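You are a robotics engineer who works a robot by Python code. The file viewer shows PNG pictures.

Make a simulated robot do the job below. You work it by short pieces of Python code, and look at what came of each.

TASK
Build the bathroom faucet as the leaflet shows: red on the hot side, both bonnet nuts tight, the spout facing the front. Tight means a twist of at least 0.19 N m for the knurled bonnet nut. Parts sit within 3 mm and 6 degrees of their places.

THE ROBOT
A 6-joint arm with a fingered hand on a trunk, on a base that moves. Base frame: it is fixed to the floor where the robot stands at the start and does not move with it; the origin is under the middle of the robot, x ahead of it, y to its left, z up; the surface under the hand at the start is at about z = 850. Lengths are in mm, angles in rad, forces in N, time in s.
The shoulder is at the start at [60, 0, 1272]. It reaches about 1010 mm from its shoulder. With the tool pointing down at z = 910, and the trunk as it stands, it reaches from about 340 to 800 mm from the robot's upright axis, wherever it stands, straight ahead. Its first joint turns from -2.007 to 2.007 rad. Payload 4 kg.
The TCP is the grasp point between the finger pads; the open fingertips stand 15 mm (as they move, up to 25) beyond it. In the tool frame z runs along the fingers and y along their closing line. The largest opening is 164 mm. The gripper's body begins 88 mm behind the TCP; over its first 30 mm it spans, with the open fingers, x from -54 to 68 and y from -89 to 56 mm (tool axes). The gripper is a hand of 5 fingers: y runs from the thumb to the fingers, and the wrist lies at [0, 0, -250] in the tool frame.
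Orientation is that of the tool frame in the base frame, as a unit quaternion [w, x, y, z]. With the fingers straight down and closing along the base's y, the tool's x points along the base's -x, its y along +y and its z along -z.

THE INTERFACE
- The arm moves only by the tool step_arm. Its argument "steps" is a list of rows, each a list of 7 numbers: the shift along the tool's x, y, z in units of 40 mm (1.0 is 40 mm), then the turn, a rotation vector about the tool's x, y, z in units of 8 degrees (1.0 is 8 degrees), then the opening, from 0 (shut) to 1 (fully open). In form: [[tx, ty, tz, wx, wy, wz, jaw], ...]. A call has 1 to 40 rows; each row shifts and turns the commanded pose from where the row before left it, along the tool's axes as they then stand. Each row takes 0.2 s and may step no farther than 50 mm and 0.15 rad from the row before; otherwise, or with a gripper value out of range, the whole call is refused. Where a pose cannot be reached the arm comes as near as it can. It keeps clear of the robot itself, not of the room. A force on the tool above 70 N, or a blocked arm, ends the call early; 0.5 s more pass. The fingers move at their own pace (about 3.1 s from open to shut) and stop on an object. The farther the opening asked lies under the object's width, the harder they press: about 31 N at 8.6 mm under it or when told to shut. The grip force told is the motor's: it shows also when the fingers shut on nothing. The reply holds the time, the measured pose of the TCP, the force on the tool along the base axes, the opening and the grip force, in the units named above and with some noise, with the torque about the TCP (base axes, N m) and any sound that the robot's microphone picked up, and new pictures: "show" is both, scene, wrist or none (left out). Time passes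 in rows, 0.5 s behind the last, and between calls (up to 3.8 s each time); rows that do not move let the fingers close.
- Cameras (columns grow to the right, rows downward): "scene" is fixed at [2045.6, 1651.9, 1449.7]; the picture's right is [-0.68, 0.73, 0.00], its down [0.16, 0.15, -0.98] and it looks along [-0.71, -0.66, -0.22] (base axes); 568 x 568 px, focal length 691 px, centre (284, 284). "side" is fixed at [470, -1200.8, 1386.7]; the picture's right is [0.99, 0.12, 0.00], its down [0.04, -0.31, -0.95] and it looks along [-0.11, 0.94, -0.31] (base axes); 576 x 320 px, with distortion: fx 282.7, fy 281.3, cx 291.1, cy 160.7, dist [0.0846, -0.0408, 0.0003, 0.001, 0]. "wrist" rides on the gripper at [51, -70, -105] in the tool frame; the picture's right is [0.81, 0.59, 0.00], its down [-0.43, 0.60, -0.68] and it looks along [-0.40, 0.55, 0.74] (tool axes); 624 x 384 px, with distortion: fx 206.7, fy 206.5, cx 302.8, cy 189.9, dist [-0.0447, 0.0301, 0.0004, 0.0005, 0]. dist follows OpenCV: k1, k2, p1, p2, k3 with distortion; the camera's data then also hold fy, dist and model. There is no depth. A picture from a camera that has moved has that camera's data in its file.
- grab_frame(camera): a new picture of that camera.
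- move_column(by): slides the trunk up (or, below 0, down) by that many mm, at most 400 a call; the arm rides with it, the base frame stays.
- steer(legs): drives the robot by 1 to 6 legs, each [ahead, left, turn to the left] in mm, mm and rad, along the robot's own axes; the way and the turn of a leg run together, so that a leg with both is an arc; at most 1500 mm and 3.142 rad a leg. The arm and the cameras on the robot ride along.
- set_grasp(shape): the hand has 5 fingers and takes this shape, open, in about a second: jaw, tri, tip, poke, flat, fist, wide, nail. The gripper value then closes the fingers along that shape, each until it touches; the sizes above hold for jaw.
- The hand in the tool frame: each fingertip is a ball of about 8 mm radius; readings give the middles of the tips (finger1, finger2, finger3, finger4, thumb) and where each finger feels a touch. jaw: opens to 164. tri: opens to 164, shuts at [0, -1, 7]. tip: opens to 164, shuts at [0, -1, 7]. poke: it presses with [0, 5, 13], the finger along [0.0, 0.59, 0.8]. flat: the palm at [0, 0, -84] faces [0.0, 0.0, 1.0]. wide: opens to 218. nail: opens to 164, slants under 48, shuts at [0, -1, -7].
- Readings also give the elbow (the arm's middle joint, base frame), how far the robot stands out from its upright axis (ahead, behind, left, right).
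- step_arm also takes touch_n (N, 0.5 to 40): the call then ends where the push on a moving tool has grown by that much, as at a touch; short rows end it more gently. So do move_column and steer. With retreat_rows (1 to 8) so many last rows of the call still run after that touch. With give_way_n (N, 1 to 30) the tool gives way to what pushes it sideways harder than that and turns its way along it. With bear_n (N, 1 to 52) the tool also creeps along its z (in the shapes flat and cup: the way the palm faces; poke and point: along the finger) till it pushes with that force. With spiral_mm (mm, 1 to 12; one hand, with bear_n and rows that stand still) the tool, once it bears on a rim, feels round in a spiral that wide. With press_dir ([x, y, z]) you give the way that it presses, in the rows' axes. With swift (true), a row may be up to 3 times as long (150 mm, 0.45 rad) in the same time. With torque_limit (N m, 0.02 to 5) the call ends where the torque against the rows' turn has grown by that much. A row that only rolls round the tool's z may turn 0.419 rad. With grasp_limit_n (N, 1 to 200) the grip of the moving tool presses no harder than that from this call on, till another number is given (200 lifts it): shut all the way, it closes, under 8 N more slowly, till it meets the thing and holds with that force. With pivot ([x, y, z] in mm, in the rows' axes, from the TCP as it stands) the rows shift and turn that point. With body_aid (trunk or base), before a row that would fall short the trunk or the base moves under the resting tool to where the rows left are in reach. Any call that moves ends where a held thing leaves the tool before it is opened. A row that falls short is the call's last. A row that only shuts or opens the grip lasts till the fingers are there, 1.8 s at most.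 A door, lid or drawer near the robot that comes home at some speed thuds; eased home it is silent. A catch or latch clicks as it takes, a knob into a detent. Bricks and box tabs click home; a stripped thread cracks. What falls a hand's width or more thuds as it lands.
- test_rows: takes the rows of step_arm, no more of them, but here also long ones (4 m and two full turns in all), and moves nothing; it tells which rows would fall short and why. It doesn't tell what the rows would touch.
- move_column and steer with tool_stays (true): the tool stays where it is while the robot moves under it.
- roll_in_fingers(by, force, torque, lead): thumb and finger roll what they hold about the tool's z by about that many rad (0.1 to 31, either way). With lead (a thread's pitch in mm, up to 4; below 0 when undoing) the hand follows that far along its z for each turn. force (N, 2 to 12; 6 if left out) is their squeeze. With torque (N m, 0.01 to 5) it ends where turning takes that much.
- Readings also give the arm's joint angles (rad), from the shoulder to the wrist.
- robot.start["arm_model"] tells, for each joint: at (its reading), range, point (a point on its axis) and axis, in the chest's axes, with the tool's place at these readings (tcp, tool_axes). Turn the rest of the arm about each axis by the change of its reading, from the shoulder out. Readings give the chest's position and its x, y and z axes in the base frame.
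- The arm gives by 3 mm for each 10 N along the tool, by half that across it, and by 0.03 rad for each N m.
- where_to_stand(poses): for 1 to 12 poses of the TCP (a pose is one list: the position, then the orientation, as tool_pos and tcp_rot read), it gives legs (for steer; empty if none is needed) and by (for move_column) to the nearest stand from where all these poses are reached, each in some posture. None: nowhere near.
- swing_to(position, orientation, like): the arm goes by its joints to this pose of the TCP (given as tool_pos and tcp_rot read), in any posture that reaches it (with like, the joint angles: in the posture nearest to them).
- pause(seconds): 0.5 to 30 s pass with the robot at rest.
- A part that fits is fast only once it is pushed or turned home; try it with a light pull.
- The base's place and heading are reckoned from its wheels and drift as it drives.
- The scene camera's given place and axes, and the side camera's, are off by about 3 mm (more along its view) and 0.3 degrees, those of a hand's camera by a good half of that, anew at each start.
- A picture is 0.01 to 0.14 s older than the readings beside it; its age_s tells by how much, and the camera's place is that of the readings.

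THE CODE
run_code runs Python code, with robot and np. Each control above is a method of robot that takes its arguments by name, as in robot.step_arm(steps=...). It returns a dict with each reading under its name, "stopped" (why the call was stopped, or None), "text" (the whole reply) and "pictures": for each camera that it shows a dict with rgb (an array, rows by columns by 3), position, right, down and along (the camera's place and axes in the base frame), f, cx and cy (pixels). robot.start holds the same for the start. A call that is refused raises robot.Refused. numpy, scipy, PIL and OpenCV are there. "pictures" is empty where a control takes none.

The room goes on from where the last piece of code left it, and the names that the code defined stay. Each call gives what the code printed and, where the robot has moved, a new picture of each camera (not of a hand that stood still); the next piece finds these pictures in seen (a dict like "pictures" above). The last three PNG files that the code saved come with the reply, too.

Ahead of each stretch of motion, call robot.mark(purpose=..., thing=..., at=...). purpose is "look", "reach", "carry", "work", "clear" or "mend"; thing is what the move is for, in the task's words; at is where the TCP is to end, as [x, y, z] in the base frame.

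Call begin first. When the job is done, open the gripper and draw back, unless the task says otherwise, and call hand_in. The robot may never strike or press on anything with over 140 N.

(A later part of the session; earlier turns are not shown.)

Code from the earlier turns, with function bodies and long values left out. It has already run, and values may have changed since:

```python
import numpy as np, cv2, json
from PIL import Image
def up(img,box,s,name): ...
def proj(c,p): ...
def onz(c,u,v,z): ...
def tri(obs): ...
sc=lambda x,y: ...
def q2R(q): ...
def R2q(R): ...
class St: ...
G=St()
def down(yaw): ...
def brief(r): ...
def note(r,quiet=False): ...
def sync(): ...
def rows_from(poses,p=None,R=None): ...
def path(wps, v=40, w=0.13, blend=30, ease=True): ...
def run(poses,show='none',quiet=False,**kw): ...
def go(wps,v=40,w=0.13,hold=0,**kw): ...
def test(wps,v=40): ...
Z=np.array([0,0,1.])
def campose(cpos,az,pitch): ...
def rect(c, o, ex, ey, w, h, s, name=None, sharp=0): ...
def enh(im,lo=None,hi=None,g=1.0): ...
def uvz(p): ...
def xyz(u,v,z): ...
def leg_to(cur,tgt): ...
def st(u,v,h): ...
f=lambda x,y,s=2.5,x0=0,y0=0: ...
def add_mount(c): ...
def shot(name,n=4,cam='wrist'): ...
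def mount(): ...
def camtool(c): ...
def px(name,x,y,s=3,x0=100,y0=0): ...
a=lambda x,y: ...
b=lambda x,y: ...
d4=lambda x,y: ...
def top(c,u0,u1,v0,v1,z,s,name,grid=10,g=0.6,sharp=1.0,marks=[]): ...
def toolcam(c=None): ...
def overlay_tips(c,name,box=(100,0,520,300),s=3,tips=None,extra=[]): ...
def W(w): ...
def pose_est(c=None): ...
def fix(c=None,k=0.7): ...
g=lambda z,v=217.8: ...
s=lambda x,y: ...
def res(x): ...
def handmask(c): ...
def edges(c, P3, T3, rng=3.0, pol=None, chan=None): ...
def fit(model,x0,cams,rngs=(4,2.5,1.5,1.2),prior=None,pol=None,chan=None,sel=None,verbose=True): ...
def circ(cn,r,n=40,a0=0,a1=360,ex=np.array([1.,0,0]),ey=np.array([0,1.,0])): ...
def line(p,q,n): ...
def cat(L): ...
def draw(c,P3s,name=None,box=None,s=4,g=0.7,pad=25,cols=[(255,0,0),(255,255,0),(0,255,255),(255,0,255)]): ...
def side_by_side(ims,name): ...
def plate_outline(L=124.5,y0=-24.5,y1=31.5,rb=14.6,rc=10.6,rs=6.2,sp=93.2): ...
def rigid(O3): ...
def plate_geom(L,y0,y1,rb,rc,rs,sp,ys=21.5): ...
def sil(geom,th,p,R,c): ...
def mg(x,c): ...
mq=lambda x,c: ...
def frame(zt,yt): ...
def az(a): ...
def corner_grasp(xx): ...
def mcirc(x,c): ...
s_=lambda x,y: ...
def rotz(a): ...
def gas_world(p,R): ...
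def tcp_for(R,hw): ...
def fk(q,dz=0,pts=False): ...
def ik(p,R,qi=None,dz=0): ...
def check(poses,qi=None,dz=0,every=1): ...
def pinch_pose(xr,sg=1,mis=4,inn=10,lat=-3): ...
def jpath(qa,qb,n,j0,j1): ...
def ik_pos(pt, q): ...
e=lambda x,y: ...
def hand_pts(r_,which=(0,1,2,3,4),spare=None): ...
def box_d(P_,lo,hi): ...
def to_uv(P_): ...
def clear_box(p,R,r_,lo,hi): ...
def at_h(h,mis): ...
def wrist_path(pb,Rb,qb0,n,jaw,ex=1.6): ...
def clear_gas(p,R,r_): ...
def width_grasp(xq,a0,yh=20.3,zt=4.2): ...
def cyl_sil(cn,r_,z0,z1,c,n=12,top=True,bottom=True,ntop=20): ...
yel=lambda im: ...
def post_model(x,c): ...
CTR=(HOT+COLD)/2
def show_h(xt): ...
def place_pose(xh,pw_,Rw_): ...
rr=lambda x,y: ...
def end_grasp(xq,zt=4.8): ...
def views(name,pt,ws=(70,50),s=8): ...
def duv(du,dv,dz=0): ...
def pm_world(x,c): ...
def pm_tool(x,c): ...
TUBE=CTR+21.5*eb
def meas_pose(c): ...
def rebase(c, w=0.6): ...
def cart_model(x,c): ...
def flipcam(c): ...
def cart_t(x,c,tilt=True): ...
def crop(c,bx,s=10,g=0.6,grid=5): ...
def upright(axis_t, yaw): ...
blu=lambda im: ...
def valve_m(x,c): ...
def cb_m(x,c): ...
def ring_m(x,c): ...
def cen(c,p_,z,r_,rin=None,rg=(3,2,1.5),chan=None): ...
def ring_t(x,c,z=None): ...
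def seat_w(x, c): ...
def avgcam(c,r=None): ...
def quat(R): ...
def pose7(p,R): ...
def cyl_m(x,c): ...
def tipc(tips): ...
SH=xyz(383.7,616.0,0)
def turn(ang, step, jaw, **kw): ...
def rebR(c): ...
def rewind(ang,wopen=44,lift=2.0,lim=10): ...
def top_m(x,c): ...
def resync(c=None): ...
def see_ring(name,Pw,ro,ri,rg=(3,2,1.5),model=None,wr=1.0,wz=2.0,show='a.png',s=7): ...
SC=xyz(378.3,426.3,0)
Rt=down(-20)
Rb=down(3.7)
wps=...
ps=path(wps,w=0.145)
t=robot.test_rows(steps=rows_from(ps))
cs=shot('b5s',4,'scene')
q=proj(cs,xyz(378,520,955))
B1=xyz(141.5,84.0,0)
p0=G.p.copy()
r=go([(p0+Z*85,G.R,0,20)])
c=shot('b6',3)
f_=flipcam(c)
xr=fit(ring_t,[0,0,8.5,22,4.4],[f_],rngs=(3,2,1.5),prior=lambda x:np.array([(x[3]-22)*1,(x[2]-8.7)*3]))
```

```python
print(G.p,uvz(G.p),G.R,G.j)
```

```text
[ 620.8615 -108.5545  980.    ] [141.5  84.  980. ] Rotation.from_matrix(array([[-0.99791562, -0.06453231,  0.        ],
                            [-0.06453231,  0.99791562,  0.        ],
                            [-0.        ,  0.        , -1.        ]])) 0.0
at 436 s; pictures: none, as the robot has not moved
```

```python
print(SH,SC,CTR,TUBE)
Rb=G.R
off=Rb.apply([0.3,0.6,0])
PH=np.array([SH[0],SH[1],0]) if abs(SH[1]-616)>5 else xyz(SH[0],SH[1],0)
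print(uvz(PH))
tgt=PH-off
robot.mark(purpose='carry',thing='bell cover',at=[float(tgt[0]),float(tgt[1]),956.])
wps=[(xyz(175,110,1005),Rb,0),(xyz(305,380,1052),Rb,0),(tgt+Z*1052+duv(-8,-25),Rb,0,30),(tgt+Z*1045,Rb,0,14)]
ps=path(wps)
print(robot.test_rows(steps=rows_from(ps))['text'][:300])
r=run(ps)
c,cs=views('be1',PH+Z*990)
```

```text
[986.9573 347.1301   0.    ] [934.8688 164.6446   0.    ] [960.59955 256.27685   0.     ] [981.26633776 250.35063567   0.        ]
[383.7 616.    0. ]
every row is in reach
fingertips at the last pose, as now bent (base frame): [[963.0, 337.0, 1038.0], [971.0, 369.0, 1037.0], [1002.0, 371.0, 1038.0], [1013.0, 341.0, 1037.0], [990.0, 321.0, 1038.0]]
{'t': 440.9, 'stopped': None, 'tool_pos': [987.4, 348.4, 1042.3], 'wrist_force': [-0.4, -0.1, -1.5], 'wrist_torque': [-0.04, 0.02, 0.03], 'grip_width': 42.6, 'finger_force': 18.6}
   yaw/tilt [ 3.3  0.  -0.3] joints [0.848, 0.435, 0.0, 1.651, 0.002, 1.059, 0.38]
    touch : [[21.7, -6.3, 6.1], [14.2, 18.0, 6.7], [-12.5, 17.7, 5.9], [-19.7, -7.1, 6.2], [-0.4, -22.7, 6.2]]
    joints allow a turn about the tool's z of : [2.618, -3.316]
at 441 s; pictures: scene, wrist, side, a.png, b.png
```

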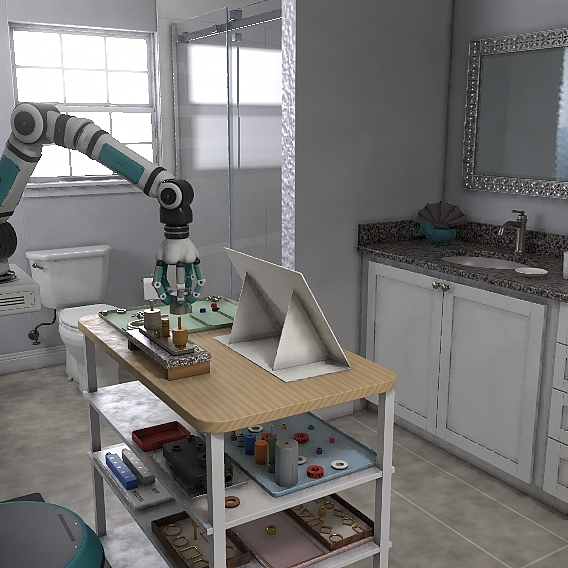

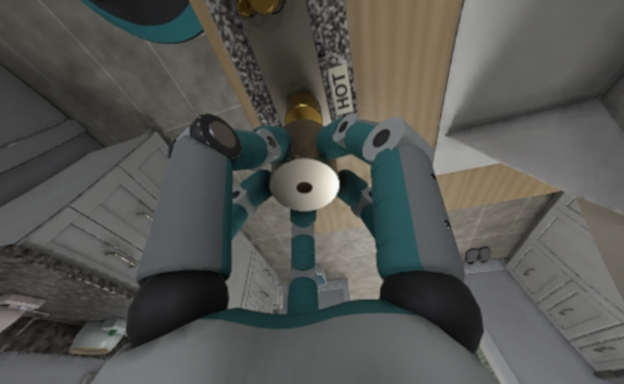

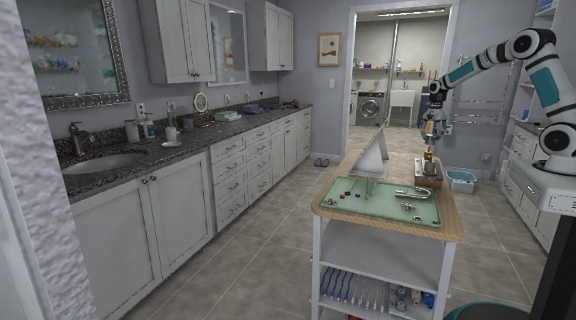

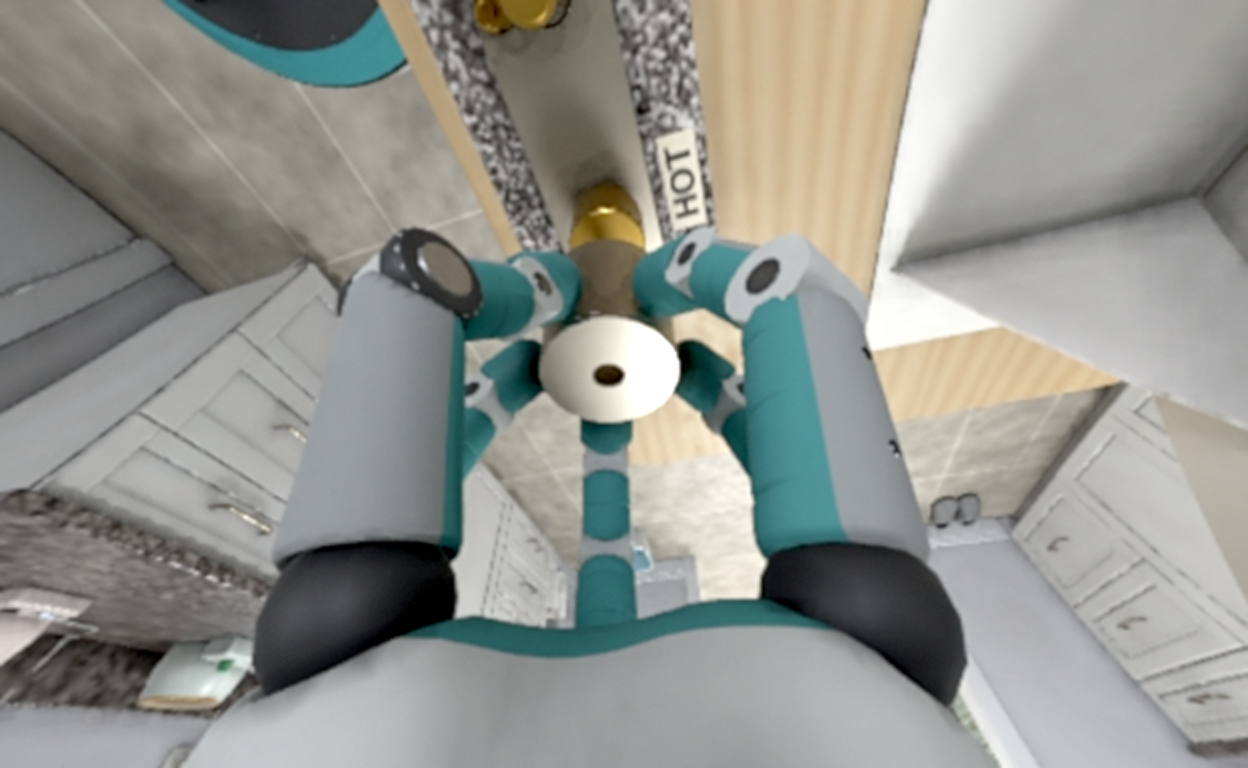

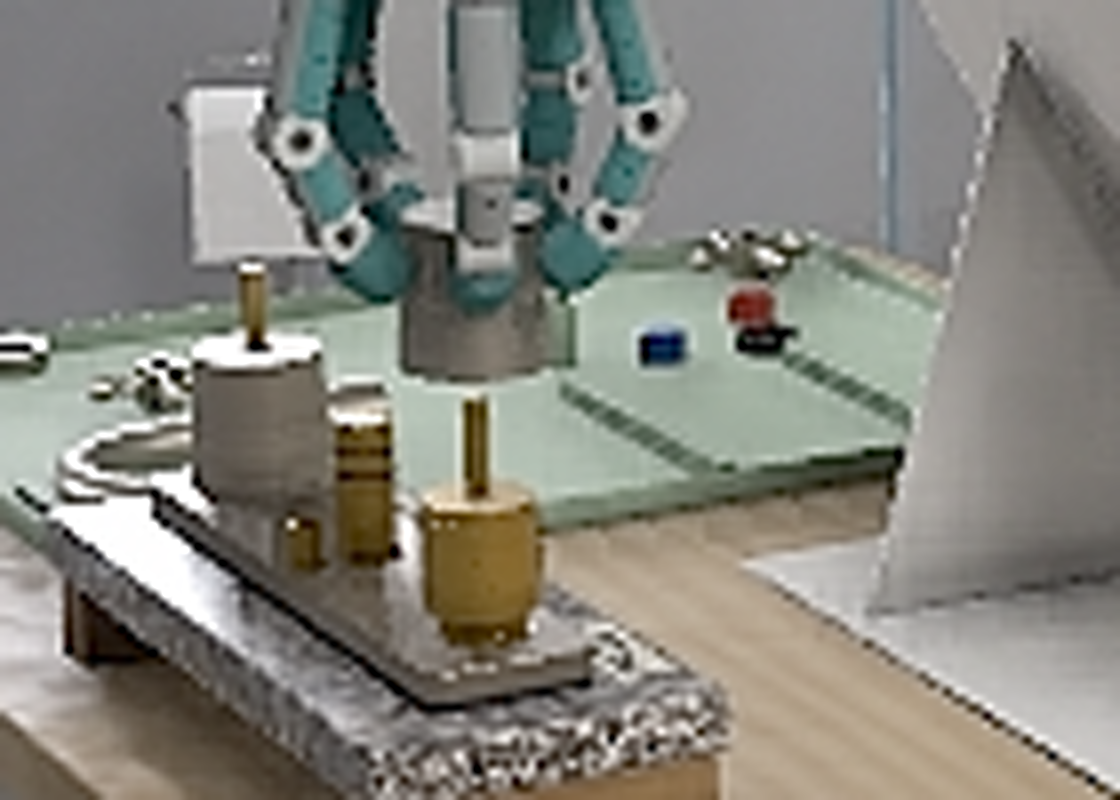

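```python
resync(c);print(uvz(G.p),uvz(tgt))
Rb=down(3.5)
e=tgt-G.p;e[2]=0
r=go([(G.p*np.array([1,1,0])+0.85*e+Z*1007,Rb,0,12)],touch_n=4)
c=shot('be2',3);k=avgcam(c)
print(uvz(camtool(k)[0]))
im1=draw(k,[cyl_sil(PH,17.8,925,961,k)[0]],None,s=9,pad=22)
cs=shot('be2s',3,'scene');q=proj(cs,PH+Z*965)
im2=crop(cs,(int(q[0]-22),int(q[1]-28),int(q[0]+22),int(q[1]+25)),s=14)
side_by_side([im1,im2],'a.png')
```

```text
[ 384.3  617.2 1042.6] [384.2 615.5   0. ]
{'t': 443.3, 'stopped': None, 'tool_pos': [987.5, 347.8, 1008.4], 'wrist_force': [0.2, 0.7, -0.5], 'wrist_torque': [0.0, -0.01, -0.03], 'grip_width': 42.6, 'finger_force': 17.9}
   yaw/tilt [ 3.6 -0.1 -0.2] joints [0.848, 0.473, 0.0, 1.686, 0.002, 0.984, 0.38]
    touch : [[22.1, -6.0, 6.9], [14.3, 18.1, 6.4], [-12.6, 18.2, 6.1], [-20.2, -6.8, 5.9], [-0.3, -22.3, 6.0]]
    joints allow a turn about the tool's z of : [2.618, -3.316]
[ 384.6  615.5 1008. ]
at 443 s; pictures: scene, wrist, side, a.png
```

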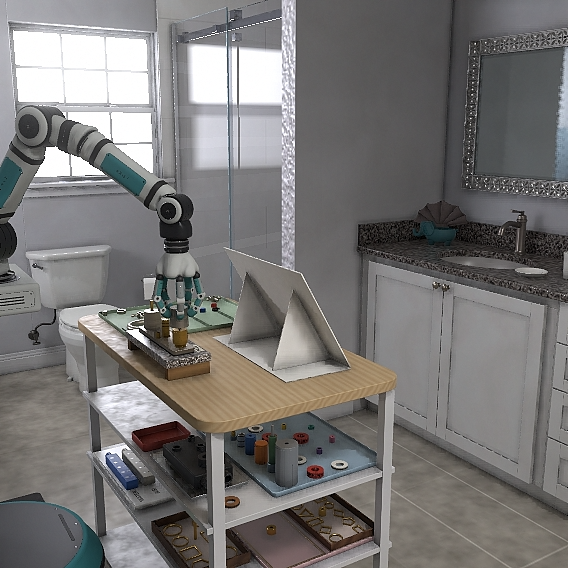

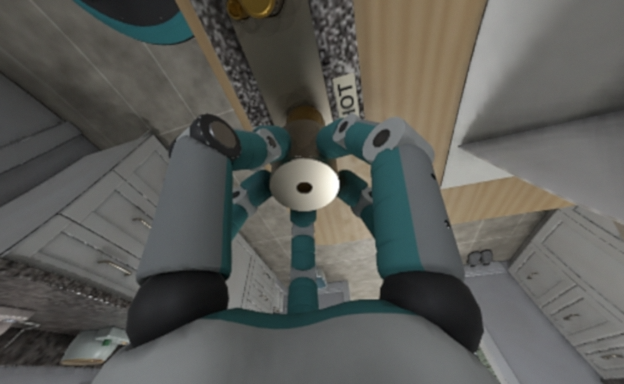

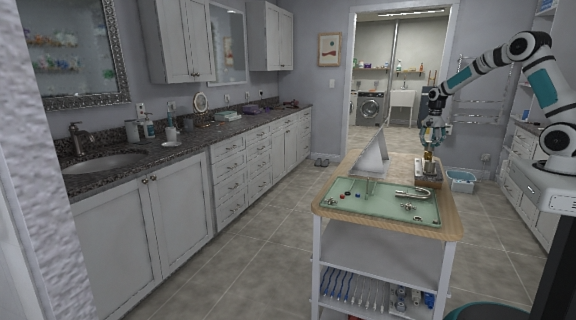

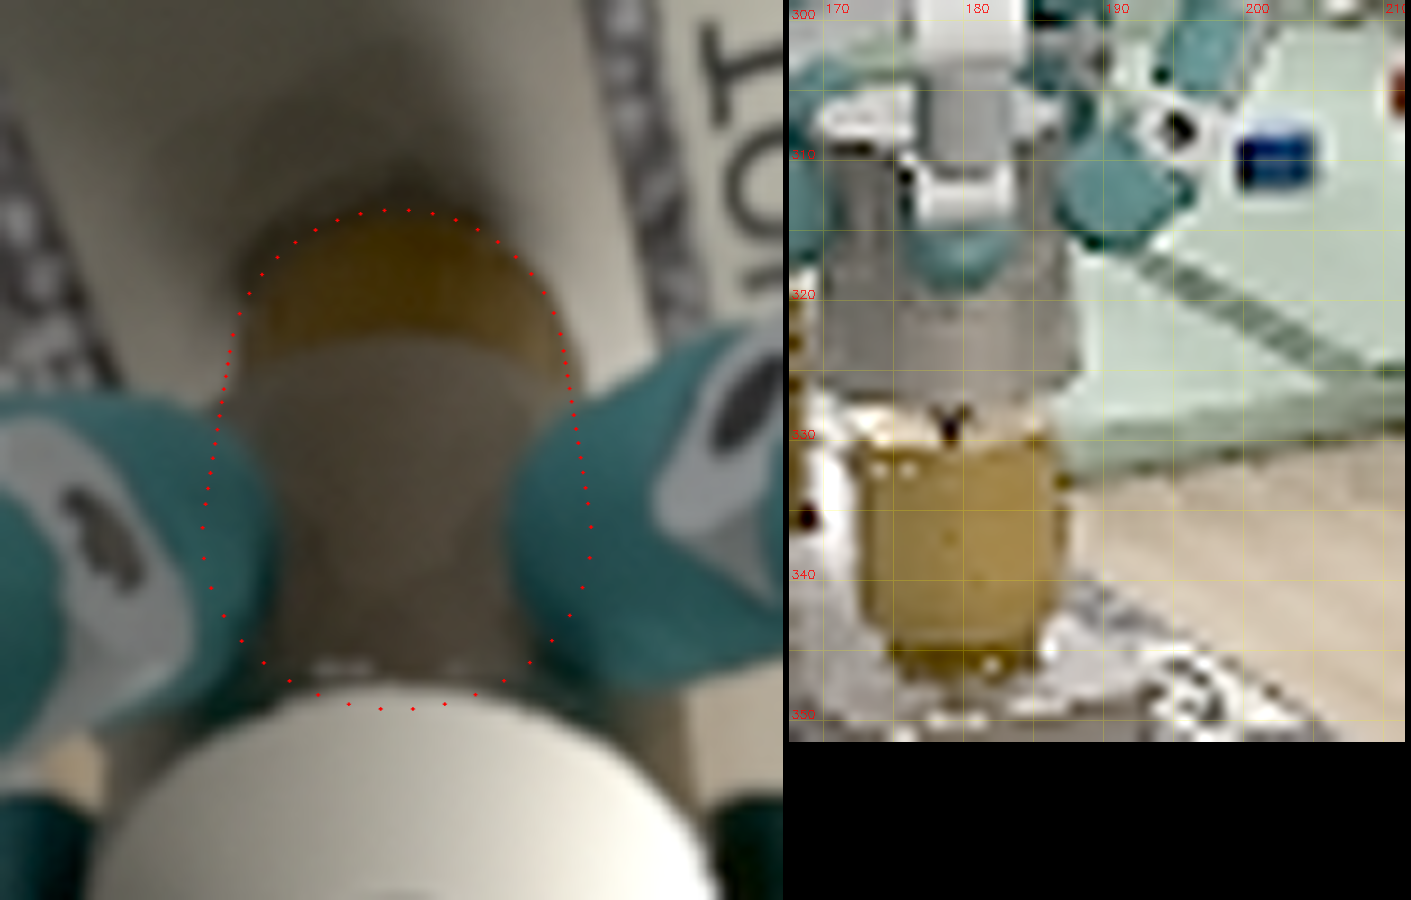

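```python
p0=G.p*np.array([1,1,0])+1.0*az(158)
r=go([(p0+Z*1003,Rb,0,4),(p0+Z*952,Rb,0,5)],touch_n=3)
print(uvz(G.p))
c,cs=views('be3',PH+Z*950)
```

```text
{'t': 446.5, 'stopped': "stopped in row 13: the force on the tool changed by as much as was asked; the commanded pose now lies on the row's line, as far along as the tool got", 'tool_pos': [986.7, 347.8, 955.8], 'wrist_force': [0.0, -0.7, 0.1], 'wrist_torque': [0.02, 0.01, -0.01], 'grip_width': 42.6, 'finger_force': 17.5}
   yaw/tilt [ 3.6 -0.1 -0.2] joints [0.846, 0.55, 0.0, 1.712, 0.002, 0.88, 0.382]
    touch : [[21.6, -6.2, 6.0], [14.1, 18.0, 6.6], [-12.6, 17.1, 6.4], [-19.1, -6.6, 6.2], [0.1, -21.3, 6.1]]
    joints allow a turn about the tool's z of : [2.618, -3.316]
    stopped in row 13 : the force on the tool changed by as much as was asked; the commanded pose now lies on the row's line, as far along as the tool got
[383.3 616.6 955.8]
at 447 s; pictures: scene, wrist, side, a.png, b.png
```

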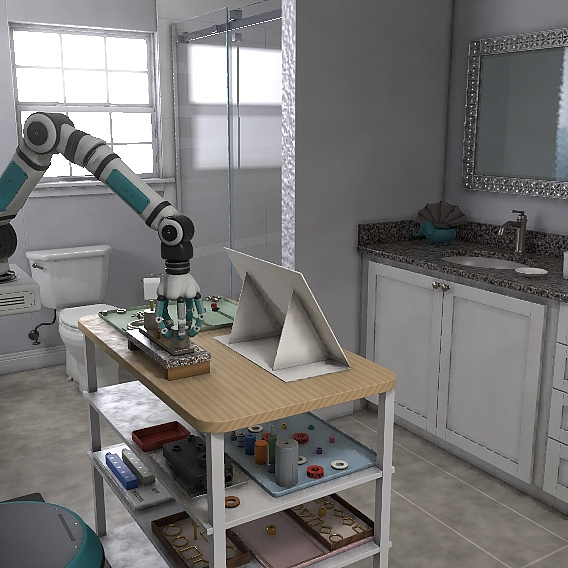

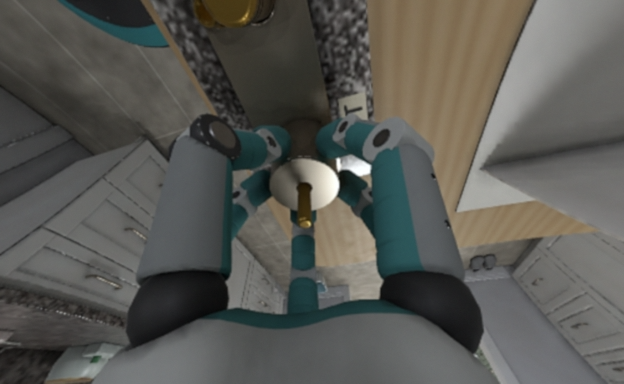

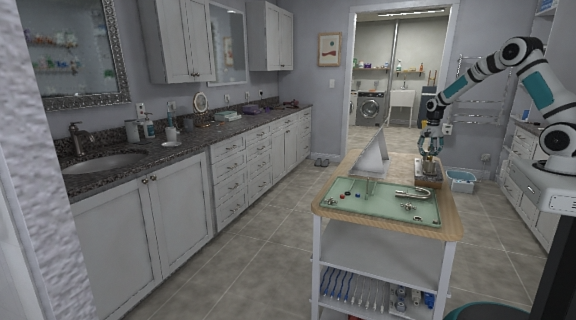

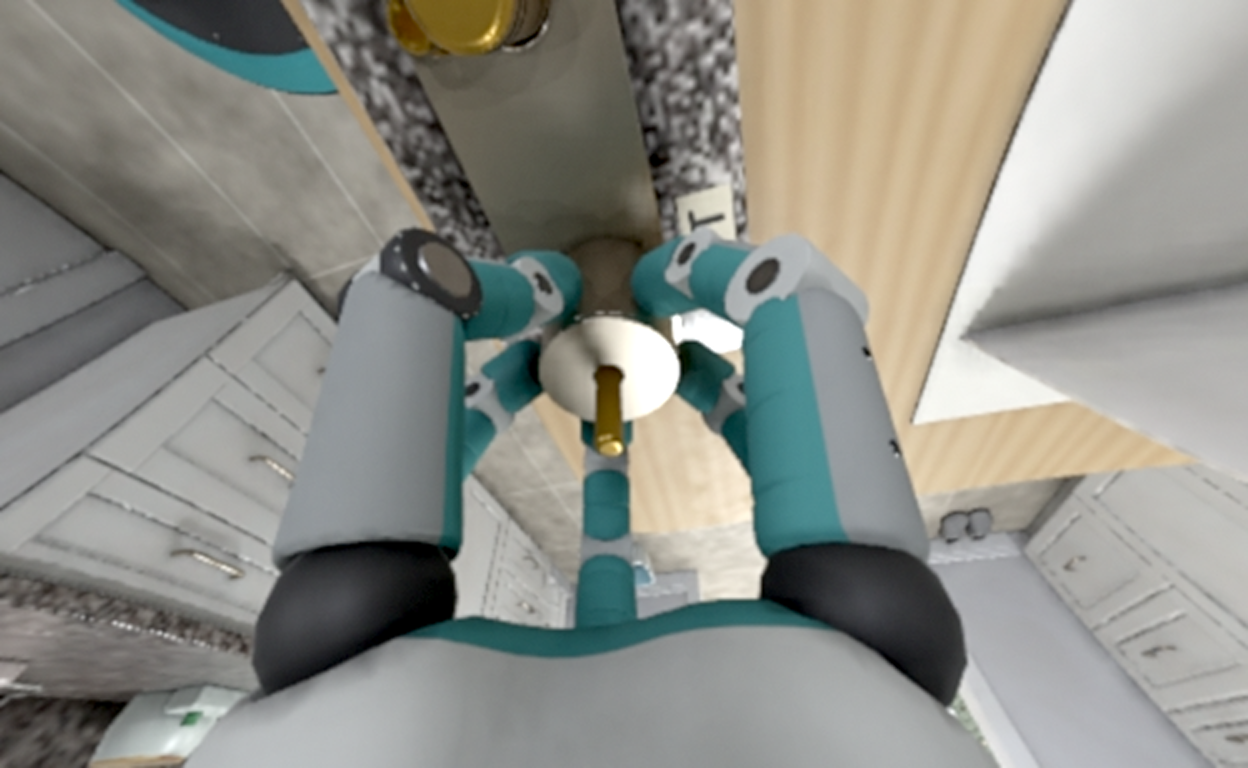

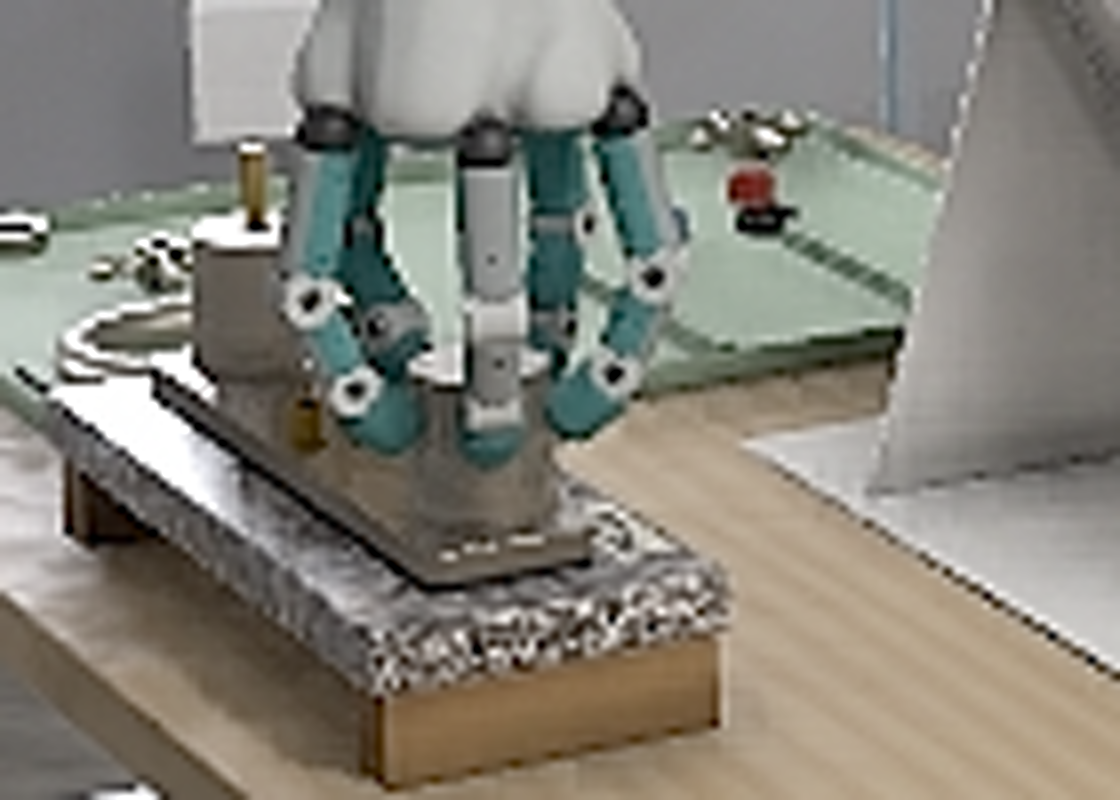

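```python
print(list(G.pics.keys()))
import os
print([f for f in os.listdir('.') if f.endswith('.png')])
def best(P,maxn=8,minang=25):
    L=[]
    for n,c in G.pics.items():
        if 'tp' not in c: continue
        k=avgcam(c);d=P-k['position']
        if d@np.array(k['along'])<0.35*np.linalg.norm(d): continue
        q=proj(k,P)
        if 10<q[0]<614 and 8<q[1]<376:
            hm=handmask(c)
            L.append((round(float(np.linalg.norm(d))),n,q.round().tolist(),bool(hm[int(q[1]),int(q[0])])))
    return sorted(L)[:maxn]
print(best(xyz(290,103,868),20))
print(best(xyz(-4,42,868),20))
```

```text
['way1', 'leaf1', 'leaf2', 'drive3', 'drive4', 't0', 't1', 't2', 's_t2', 'd_t2', 'g1', 'g2', 'g3', 'g4', 'g5', 'g6', 'g7', 'g8', 'g9', 'g10', 'g11', 'st1', 's_drop', 'd_drop', 'q1', 'q2', 'q3', 'q4', 'd_q4', 'q5', 'q6', 'q7', 's_q7', 'r1', 's_r1', 'r2', 's_r2', 'r3', 's_r3', 'r4', 's_r4', 'r5', 's_r5', 's_r6', 'r6', 's_r7', 'r8', 'r9', 'r10', 'r11', 's_r11', 'p1', 'm1', 's_m1', 'm2', 'm3', 'm4', 's_m4', 'm5', 's_m5', 'n0', 'n0s', 'n0d', 'n1', 'n1s', 'n2', 'n2s', 'n3', 'n3s', 'n4', 'n4s', 'n5', 'n5s', 'n6', 'n6s', 'n7', 'n7s', 'n8', 'n8s', 'p0', 'p0s', 'p1s', 'p2', 'p2s', 'p3', 'p4', 'p4s', 'p5', 'p5s', 'p6', 'p6s', 'p7', 'p7s', 'c0', 'c0s', 'c0d', 'c1', 'c2', 'c3', 'c3s', 'c4', 'c4s', 'c5', 'c5s', 'd0', 'd1', 'd2', 'd3', 'd3s', 'd4', 'd4s', 'w0', 'w0s', 'w1', 'w1s', 'w2', 'w3', 'w3s', 'w4', 'w4s', 'w5', 'w5s', 'x0', 'x1', 'x2', 'x3', 'x3s', 'x4', 'x5', 'u0', 'u0s', 'u1', 'u2', 'u3', 'u3s', 'u4', 'u4s', 'u5', 'u5s', 'u6', 'u6s', 'u7_0', 'u7_1', 'u7', 'u7s', 'v0', 'v0s', 'v1', 'v3', 'v3s', 'v4', 'v4s', 'v7', 'v7s', 'v8', 'b0', 'b0s', 'b2', 'b3', 'b3s', 'b4', 'b4s', 'b5', 'b5s', 'b6', 'be1', 'be1s', 'be2', 'be2s', 'be3', 'be3s']
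['a1.png', 'a.png', 'c.png', 'b.png']
[(138, 'v1', [447.0, 31.0], False), (160, 'v0', [431.0, 31.0], False), (163, 'b0', [356.0, 46.0], False), (183, 'b2', [352.0, 36.0], False), (184, 'u1', [400.0, 189.0], True), (207, 'u0', [389.0, 158.0], True), (209, 'u2', [387.0, 160.0], True), (241, 'c1', [319.0, 216.0], False), (258, 'b5', [176.0, 194.0], False), (261, 'c2', [316.0, 198.0], True), (277, 'c0', [315.0, 188.0], False), (295, 'b6', [196.0, 161.0], False), (306, 'w1', [363.0, 305.0], True), (315, 't2', [521.0, 85.0], False), (320, 'w2', [357.0, 274.0], False), (332, 'w0', [357.0, 263.0], False), (333, 'p2', [610.0, 191.0], False), (333, 'p3', [610.0, 191.0], False), (344, 'p0', [579.0, 173.0], False), (345, 'st1', [475.0, 102.0], False)]
[(132, 'x1', [207.0, 139.0], False), (151, 'w0', [264.0, 9.0], False), (151, 'x2', [223.0, 116.0], False), (170, 'x0', [223.0, 100.0], False), (236, 'd1', [327.0, 210.0], False), (260, 'd0', [323.0, 192.0], True), (281, 'd2', [323.0, 176.0], True), (303, 'g8', [327.0, 292.0], False), (303, 'g9', [327.0, 291.0], False), (305, 'g10', [327.0, 288.0], False), (305, 'g2', [318.0, 292.0], True), (306, 'g11', [327.0, 287.0], False), (306, 'g6', [326.0, 291.0], False), (308, 'g3', [317.0, 284.0], False), (313, 'g7', [326.0, 280.0], False), (314, 'g1', [315.0, 274.0], True), (314, 'g5', [325.0, 278.0], False), (315, 'g4', [316.0, 273.0], True), (338, 'u1', [160.0, 271.0], False), (348, 'u0', [171.0, 245.0], False)]
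at 447 s; pictures: none, as the robot has not moved
```

```python
def patch(n,P,h=38,s=7):
    k=avgcam(G.pics[n]);q=proj(k,P);d=np.linalg.norm(P-k['position']);hh=int(h*207/d*1.25)+4
    x0=max(0,int(q[0]-hh));y0=max(0,int(q[1]-hh));x1=min(624,int(q[0]+hh));y1=min(384,int(q[1]+hh))
    return crop(k,(x0,y0,x1,y1),s=max(3,int(460/(2*hh))),grid=10)
side_by_side([patch(n,xyz(290,103,868)) for n in ['v1','v0','b0']],'a.png')
side_by_side([patch(n,xyz(-4,42,868)) for n in ['x1','x2','x0']],'b.png')
c=G.pics['leaf2'];up(enh(c['rgbf'],g=1.0),(0,0,624,384),2,'c.png')
```

```text
at 447 s; pictures: a.png, b.png, c.png
```

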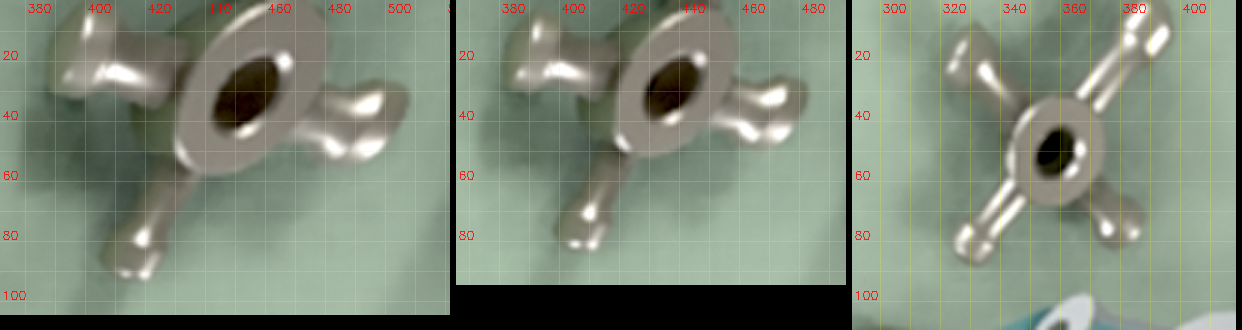

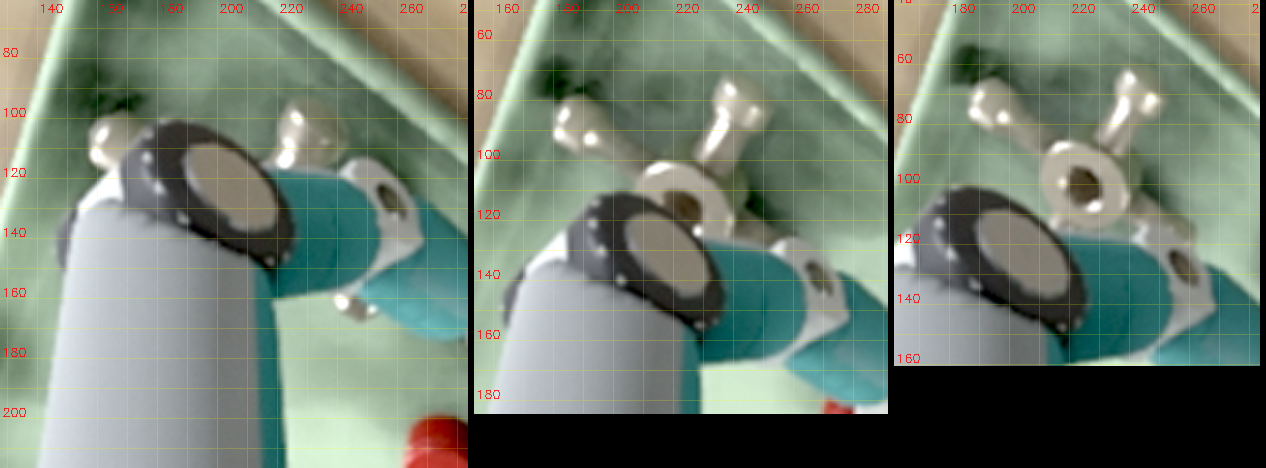

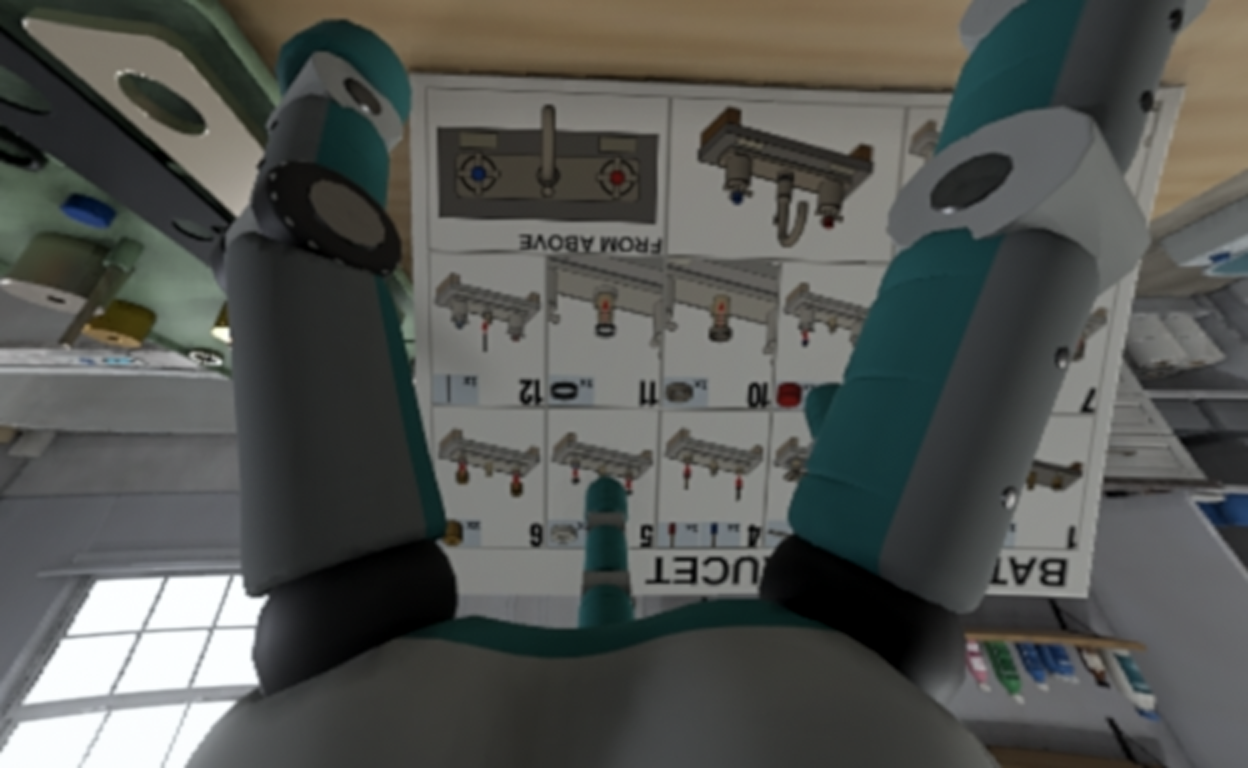

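```python
def sph_sil(cn,r_,c,n=14,away=None):
    d=cn-c['position'];D=np.linalg.norm(d);d=d/D
    ex=np.cross(d,[0,0,1.]) if away is None else away-d*(away@d)
    ex=ex/np.linalg.norm(ex);ey=np.cross(d,ex)
    return circ(cn-d*r_*r_/D,r_*np.sqrt(1-r_*r_/D/D),n,-115,115,ex,ey) if away is not None else circ(cn,r_,n,0,360,ex,ey)
def rod_sil(p,q,r_,c,n=5):
    a=(q-p)/np.linalg.norm(q-p);d=(p+q)/2-c['position'];e=np.cross(a,d);e/=np.linalg.norm(e)
    return cat([line(p+e*r_,q+e*r_,n),line(q-e*r_,p-e*r_,n)])
def handle_w(cn,ang,ro,ri,dz,L,rb,ra,c,dirf=az):
    Ls=[circ(cn,ro,28),circ(cn,ri,12)]
    for i in range(4):
        a=dirf(ang+90*i);b=cn+a*L-Z*dz
        Ls+=[sph_sil(b,rb,c,12,a),rod_sil(cn-Z*dz+a*15,b-a*6,ra,c,4)]
    return cat(Ls)
def handle_m(x,c): return handle_w(xyz(x[0],x[1],x[2]),x[3],x[4],x[5],x[6],x[7],x[8],x[9],c)
k0=avgcam(G.pics['b0']);k1=avgcam(G.pics['v1']);k2=avgcam(G.pics['v0']);k3=avgcam(G.pics['b2'])
print('hub',[ (uvz(a),b) for a,b in [tri([(k0,354,50),(k1,448,31),(k2,433,29)])]])
for px in [(325,22),(387,9),(378,74),(327,79)]:
    print(uvz(onz(k0,*px,864)))
print(uvz(onz(k0,354,50,872)))
side_by_side([patch(n,xyz(290,103,868)) for n in ['b2','b5','c1']],'a.png')
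```

```text
hub [(array([291.9, 103.3, 865.5]), [0.4, 0.6, 0.2])]
[288.8  79.5 864. ]
[266.8 109.  864. ]
[295.9 127.9 864. ]
[315.5  97.7 864. ]
[292.  102.1 872. ]
at 447 s; pictures: a.png
```

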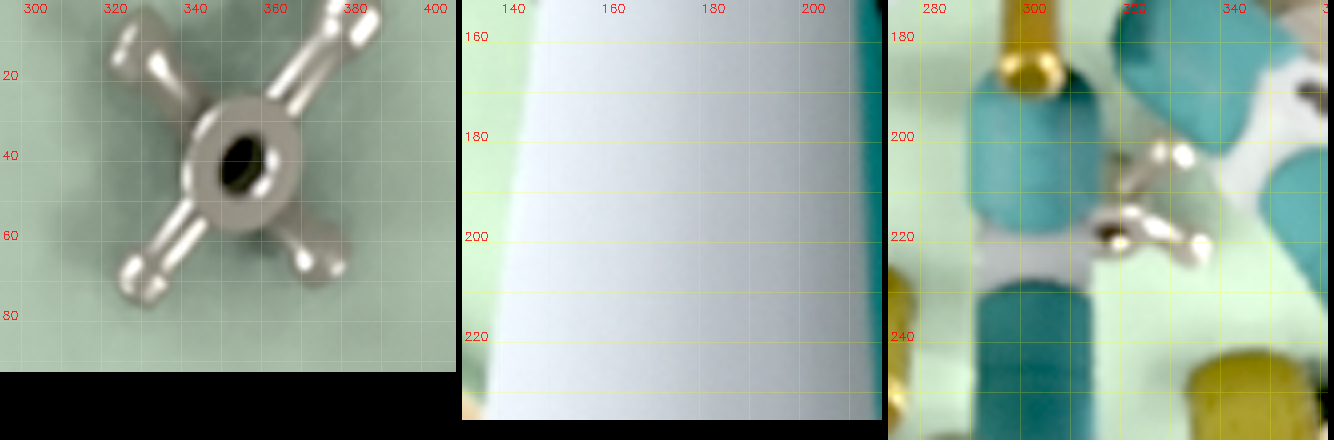

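```python
ks=[k0,k1,k2,k3]
def hm4(x,c):
    i=[id(k) for k in ks].index(id(c));o=x[10+2*i:12+2*i]
    return handle_w(xyz(x[0]+o[0],x[1]+o[1],x[2]),x[3],x[4],x[5],x[6],x[7],x[8],x[9],c)
x=fit(hm4,[292,102.5,871,-11,9.5,4,7,25,5,3.3]+[0]*8,ks,rngs=(4,3,2,1.5),prior=lambda x:np.r_[x[10:]*1.5])
print(x.round(2))
side_by_side([draw(k,[hm4(x,k)[0]],None,s=4,pad=10) for k in ks[:3]],'a.png')
kx=avgcam(G.pics['x0']);kx2=avgcam(G.pics['x2'])
print(uvz(onz(kx,220,100,x[2])),[uvz(onz(kx,*px,x[2]-x[6])) for px in [(189,74),(238,70)]])
print(uvz(onz(kx2,219,116,x[2])),[uvz(onz(kx2,*px,x[2]-x[6])) for px in [(184,88),(238,82)]])
```

```text
fit n [91, 86, 85, 91] rms px 0.46
[ 2.9046e+02  1.0433e+02  8.7332e+02 -8.9800e+00  1.0030e+01  4.0700e+00
  6.8700e+00  2.4430e+01  4.7600e+00  3.2300e+00  3.6000e-01  2.7000e-01
 -4.4000e-01 -1.0300e+00 -4.0000e-01 -3.3000e-01  4.8000e-01  1.0900e+00]
[ -5.6  40.5 873.3] [array([ -5.2,  16.4, 866.5]), array([-27.8,  41. , 866.5])]
[ -5.5  40.  873.3] [array([ -4.4,  15.7, 866.5]), array([-28.1,  39.4, 866.5])]
at 447 s; pictures: a.png
```

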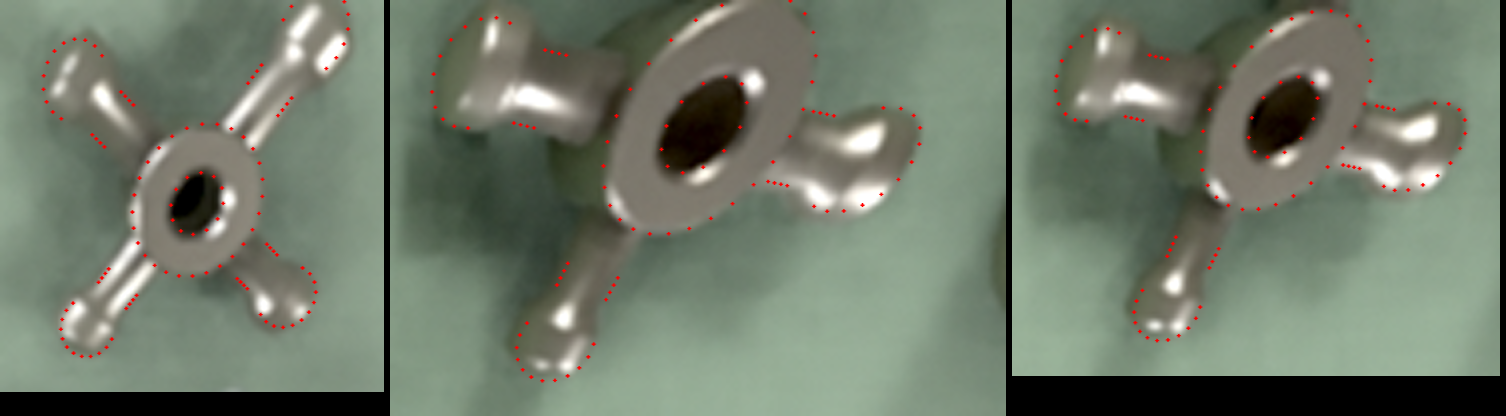

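```python
prev=None
for r in G.log:
    if 'fingertips' not in r: continue
    t=np.array(r['fingertips']).round(0)
    key=(round(r['grip_width']/4),tuple((t[:,2]/4).round()))
    if key!=prev and r['t']>150 and r['t']<330:
        print(r['t'],r['grip_width'],r['finger_force'],t.astype(int).tolist())
    prev=key
print([k for k in G.last.keys()])
```

```text
152.6 93.9 0.0 [[52, -18, 7], [32, 43, 7], [-32, 43, 7], [-52, -17, 7], [0, -55, 7]]
154.0 161.4 0.0 [[109, -36, -8], [53, 72, 5], [-52, 72, 7], [-109, -36, -8], [0, -90, 7]]
158.0 29.5 0.0 [[110, -35, -7], [12, 18, 7], [-14, 18, 6], [-111, -36, -9], [0, -23, 6]]
160.8 14.8 20.1 [[106, -34, -4], [7, 12, 6], [-8, 12, 6], [-102, -34, -4], [0, -15, 6]]
162.9 15.2 20.7 [[89, -29, 5], [8, 9, 6], [-7, 10, 5], [-89, -29, 5], [0, -16, 7]]
167.2 15.2 20.0 [[89, -29, 5], [8, 9, 6], [-9, 10, 6], [-89, -29, 5], [0, -16, 6]]
170.4 16.6 20.2 [[89, -29, 5], [9, 11, 6], [-8, 11, 6], [-89, -29, 5], [0, -15, 4]]
172.3 32.1 0.1 [[111, -36, -9], [14, 19, 7], [-14, 20, 6], [-112, -36, -10], [0, -25, 6]]
174.0 34.6 0.0 [[111, -36, -9], [14, 19, 7], [-14, 20, 6], [-113, -36, -10], [0, -27, 7]]
175.3 32.9 0.1 [[111, -36, -9], [14, 19, 7], [-14, 20, 6], [-113, -36, -10], [1, -24, 6]]
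178.5 34.1 0.1 [[111, -36, -9], [14, 19, 7], [-14, 20, 6], [-113, -36, -10], [0, -25, 6]]
180.0 33.1 0.0 [[111, -36, -9], [14, 19, 7], [-14, 20, 6], [-113, -36, -10], [0, -24, 7]]
182.7 102.9 0.1 [[111, -36, -10], [35, 48, 7], [-35, 48, 7], [-113, -36, -10], [0, -60, 8]]
187.9 63.7 13.7 [[104, -34, -4], [23, 34, 6], [-23, 34, 6], [-104, -34, -4], [0, -34, 6]]
190.0 62.2 31.2 [[99, -33, 0], [23, 32, 6], [-23, 34, 7], [-101, -32, -2], [0, -34, 6]]
192.0 61.8 31.4 [[98, -31, 0], [23, 32, 6], [-23, 31, 6], [-101, -34, -2], [0, -34, 6]]
201.0 55.4 31.0 [[90, -30, 3], [15, 28, 4], [-13, 29, 3], [-95, -32, 2], [1, -26, 4]]
208.0 66.1 0.0 [[113, -37, -10], [24, 33, 6], [-24, 33, 6], [-113, -36, -11], [-1, -42, 7]]
211.5 28.6 0.0 [[112, -35, -10], [14, 19, 7], [-13, 19, 7], [-112, -37, -12], [0, -24, 7]]
213.2 22.9 0.1 [[113, -37, -10], [11, 16, 8], [-11, 15, 7], [-112, -37, -10], [1, -19, 6]]
215.3 3.1 9.6 [[95, -31, 2], [5, 8, 7], [-6, 8, 7], [-100, -33, 0], [1, -10, 6]]
216.5 3.1 11.6 [[89, -29, 5], [5, 7, 7], [-7, 7, 6], [-100, -33, 0], [1, -10, 6]]
228.7 27.3 0.1 [[112, -37, -10], [12, 17, 5], [-12, 17, 6], [-112, -36, -9], [0, -21, 6]]
230.2 21.6 0.0 [[111, -36, -9], [11, 15, 7], [-12, 14, 6], [-112, -37, -10], [0, -19, 8]]
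231.9 0.0 9.2 [[102, -33, -2], [6, 7, 8], [-6, 8, 7], [-99, -32, 1], [0, -9, 7]]
233.4 0.1 11.7 [[94, -31, 4], [6, 7, 8], [-6, 8, 7], [-92, -30, 2], [0, -9, 7]]
238.1 0.9 12.1 [[94, -31, 4], [6, 7, 8], [-8, 8, 7], [-89, -28, 5], [0, -9, 7]]
242.4 24.4 0.0 [[108, -36, -7], [12, 16, 7], [-12, 16, 7], [-109, -35, -7], [0, -20, 7]]
243.7 39.3 0.0 [[108, -35, -5], [16, 23, 6], [-17, 22, 7], [-109, -35, -7], [0, -28, 7]]
244.6 155.4 0.1 [[110, -36, -8], [52, 71, 8], [-52, 71, 7], [-110, -36, -6], [0, -89, 7]]
251.2 35.0 0.0 [[113, -37, -11], [15, 21, -7], [-16, 22, -7], [-113, -37, -11], [0, -26, -8]]
256.8 20.3 4.9 [[108, -34, -6], [10, 14, -8], [-10, 14, -9], [-103, -34, -3], [0, -18, -8]]
258.3 20.0 4.8 [[102, -33, -2], [10, 14, -8], [-10, 14, -9], [-94, -31, 2], [0, -18, -7]]
263.3 19.6 4.6 [[102, -33, -2], [10, 14, -7], [-11, 14, -7], [-94, -30, 3], [0, -18, -7]]
269.4 36.1 0.2 [[108, -35, -7], [14, 22, -8], [-15, 21, -8], [-113, -37, -11], [0, -26, -8]]
274.2 36.0 0.0 [[114, -37, -11], [14, 22, -8], [-16, 20, -7], [-111, -36, -9], [0, -26, -8]]
281.3 20.5 5.1 [[98, -32, 1], [10, 13, -7], [-10, 15, -8], [-105, -34, -4], [0, -19, -8]]
282.8 20.5 4.9 [[98, -32, 1], [10, 13, -7], [-10, 15, -8], [-100, -33, 0], [0, -19, -8]]
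293.4 35.9 0.0 [[112, -35, -10], [15, 21, -8], [-15, 21, -7], [-110, -36, -9], [0, -26, -8]]
294.7 47.0 0.0 [[112, -35, -10], [18, 25, -8], [-18, 25, -7], [-110, -36, -9], [0, -31, -7]]
295.6 156.5 0.1 [[86, -28, 7], [54, 72, 8], [-53, 72, 7], [-85, -27, 7], [0, -88, 8]]
301.6 51.7 0.0 [[31, -10, 7], [19, 28, 7], [-21, 28, 7], [-32, -10, 7], [0, -35, 7]]
303.8 46.6 0.1 [[30, -10, 7], [18, 25, 6], [-19, 25, 8], [-29, -10, 6], [0, -31, 6]]
304.9 42.4 0.1 [[28, -9, 7], [17, 23, 6], [-17, 23, 7], [-27, -8, 6], [0, -28, 6]]
306.6 32.5 17.2 [[22, -7, 7], [13, 18, 6], [-14, 19, 6], [-23, -7, 6], [0, -23, 6]]
313.2 32.7 20.5 [[22, -7, 7], [11, 19, 5], [-13, 20, 6], [-23, -7, 6], [0, -23, 6]]
321.2 33.6 10.0 [[22, -7, 6], [14, 19, 7], [-13, 20, 6], [-22, -8, 6], [0, -25, 6]]
['stopped', 'text', 't', 'tool_pos', 'tcp_rot', 'wrist_force', 'wrist_torque', 'grip_width', 'finger_force', 'shape', 'fingertips', 'touch', 'joint angles', 'elbow', "joints allow a turn about the tool's z of", 'trunk travel left (down, up)', 'robot x, y, heading', 'stands out', 'chest position', 'chest axes', 'stopped in row 13', 'pictures']
at 447 s; pictures: none, as the robot has not moved
```

```python
HX=x.copy()
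robot.mark(purpose='clear',thing='bell cover',at=[float(v) for v in xyz(383,612,1018)])
r=note(robot.set_grasp(shape='tri'));G.j=1.0
H2=xyz(290.5,104.3,873.3);th=261.0
Rh=down(th-90+165.7-360)
tg=H2+10.4*az(th)
wps=[(xyz(383,612,1018),down(3),W(140),30)]
ps=path(wps+[(xyz(325,290,1018),down(-15),W(70)),(tg+duv(3,25,62),Rh,W(46),35),(tg+Z*35,Rh,W(46),14)])
print(len(ps),robot.test_rows(steps=rows_from(ps))['text'][:200])
robot.mark(purpose='reach',thing='cross handle',at=[float(v) for v in tg])
r=run(ps,grasp_limit_n=200)
c,cs=views('h0',H2)
```

```text
{'t': 447.4, 'stopped': None, 'tool_pos': [986.6, 347.9, 955.4], 'wrist_force': [0.2, 0.8, 0.0], 'wrist_torque': [0.0, -0.01, 0.0], 'grip_width': 152.9, 'finger_force': 0.1}
   yaw/tilt [ 3.6 -0.1 -0.2] joints [0.846, 0.552, 0.0, 1.712, 0.002, 0.88, 0.382]
20 every row is in reach
fingertips at the last pose, as now bent (base frame): [[652.0, -126.0, 915.0], [748.0, -50.0, 899.0], [843.0, -91.0, 899.0], [856.0, -213.0, 914.0], [733.0, -217.0, 899.0]]
{'t': 452.8, 'stopped': None, 'tool_pos': [768.4, -135.7, 906.7], 'wrist_force': [-0.1, -0.2, -0.1], 'wrist_torque': [-0.03, 0.01, 0.01], 'grip_width': 46.3, 'finger_force': 0.0}
   yaw/tilt [-23.    0.3   0.3] joints [-0.244, 0.431, 0.0, 2.073, -0.01, 0.63, 1.946]
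    joints allow a turn about the tool's z of : [1.047, -4.887]
at 453 s; pictures: scene, wrist, side, a.png, b.png
```

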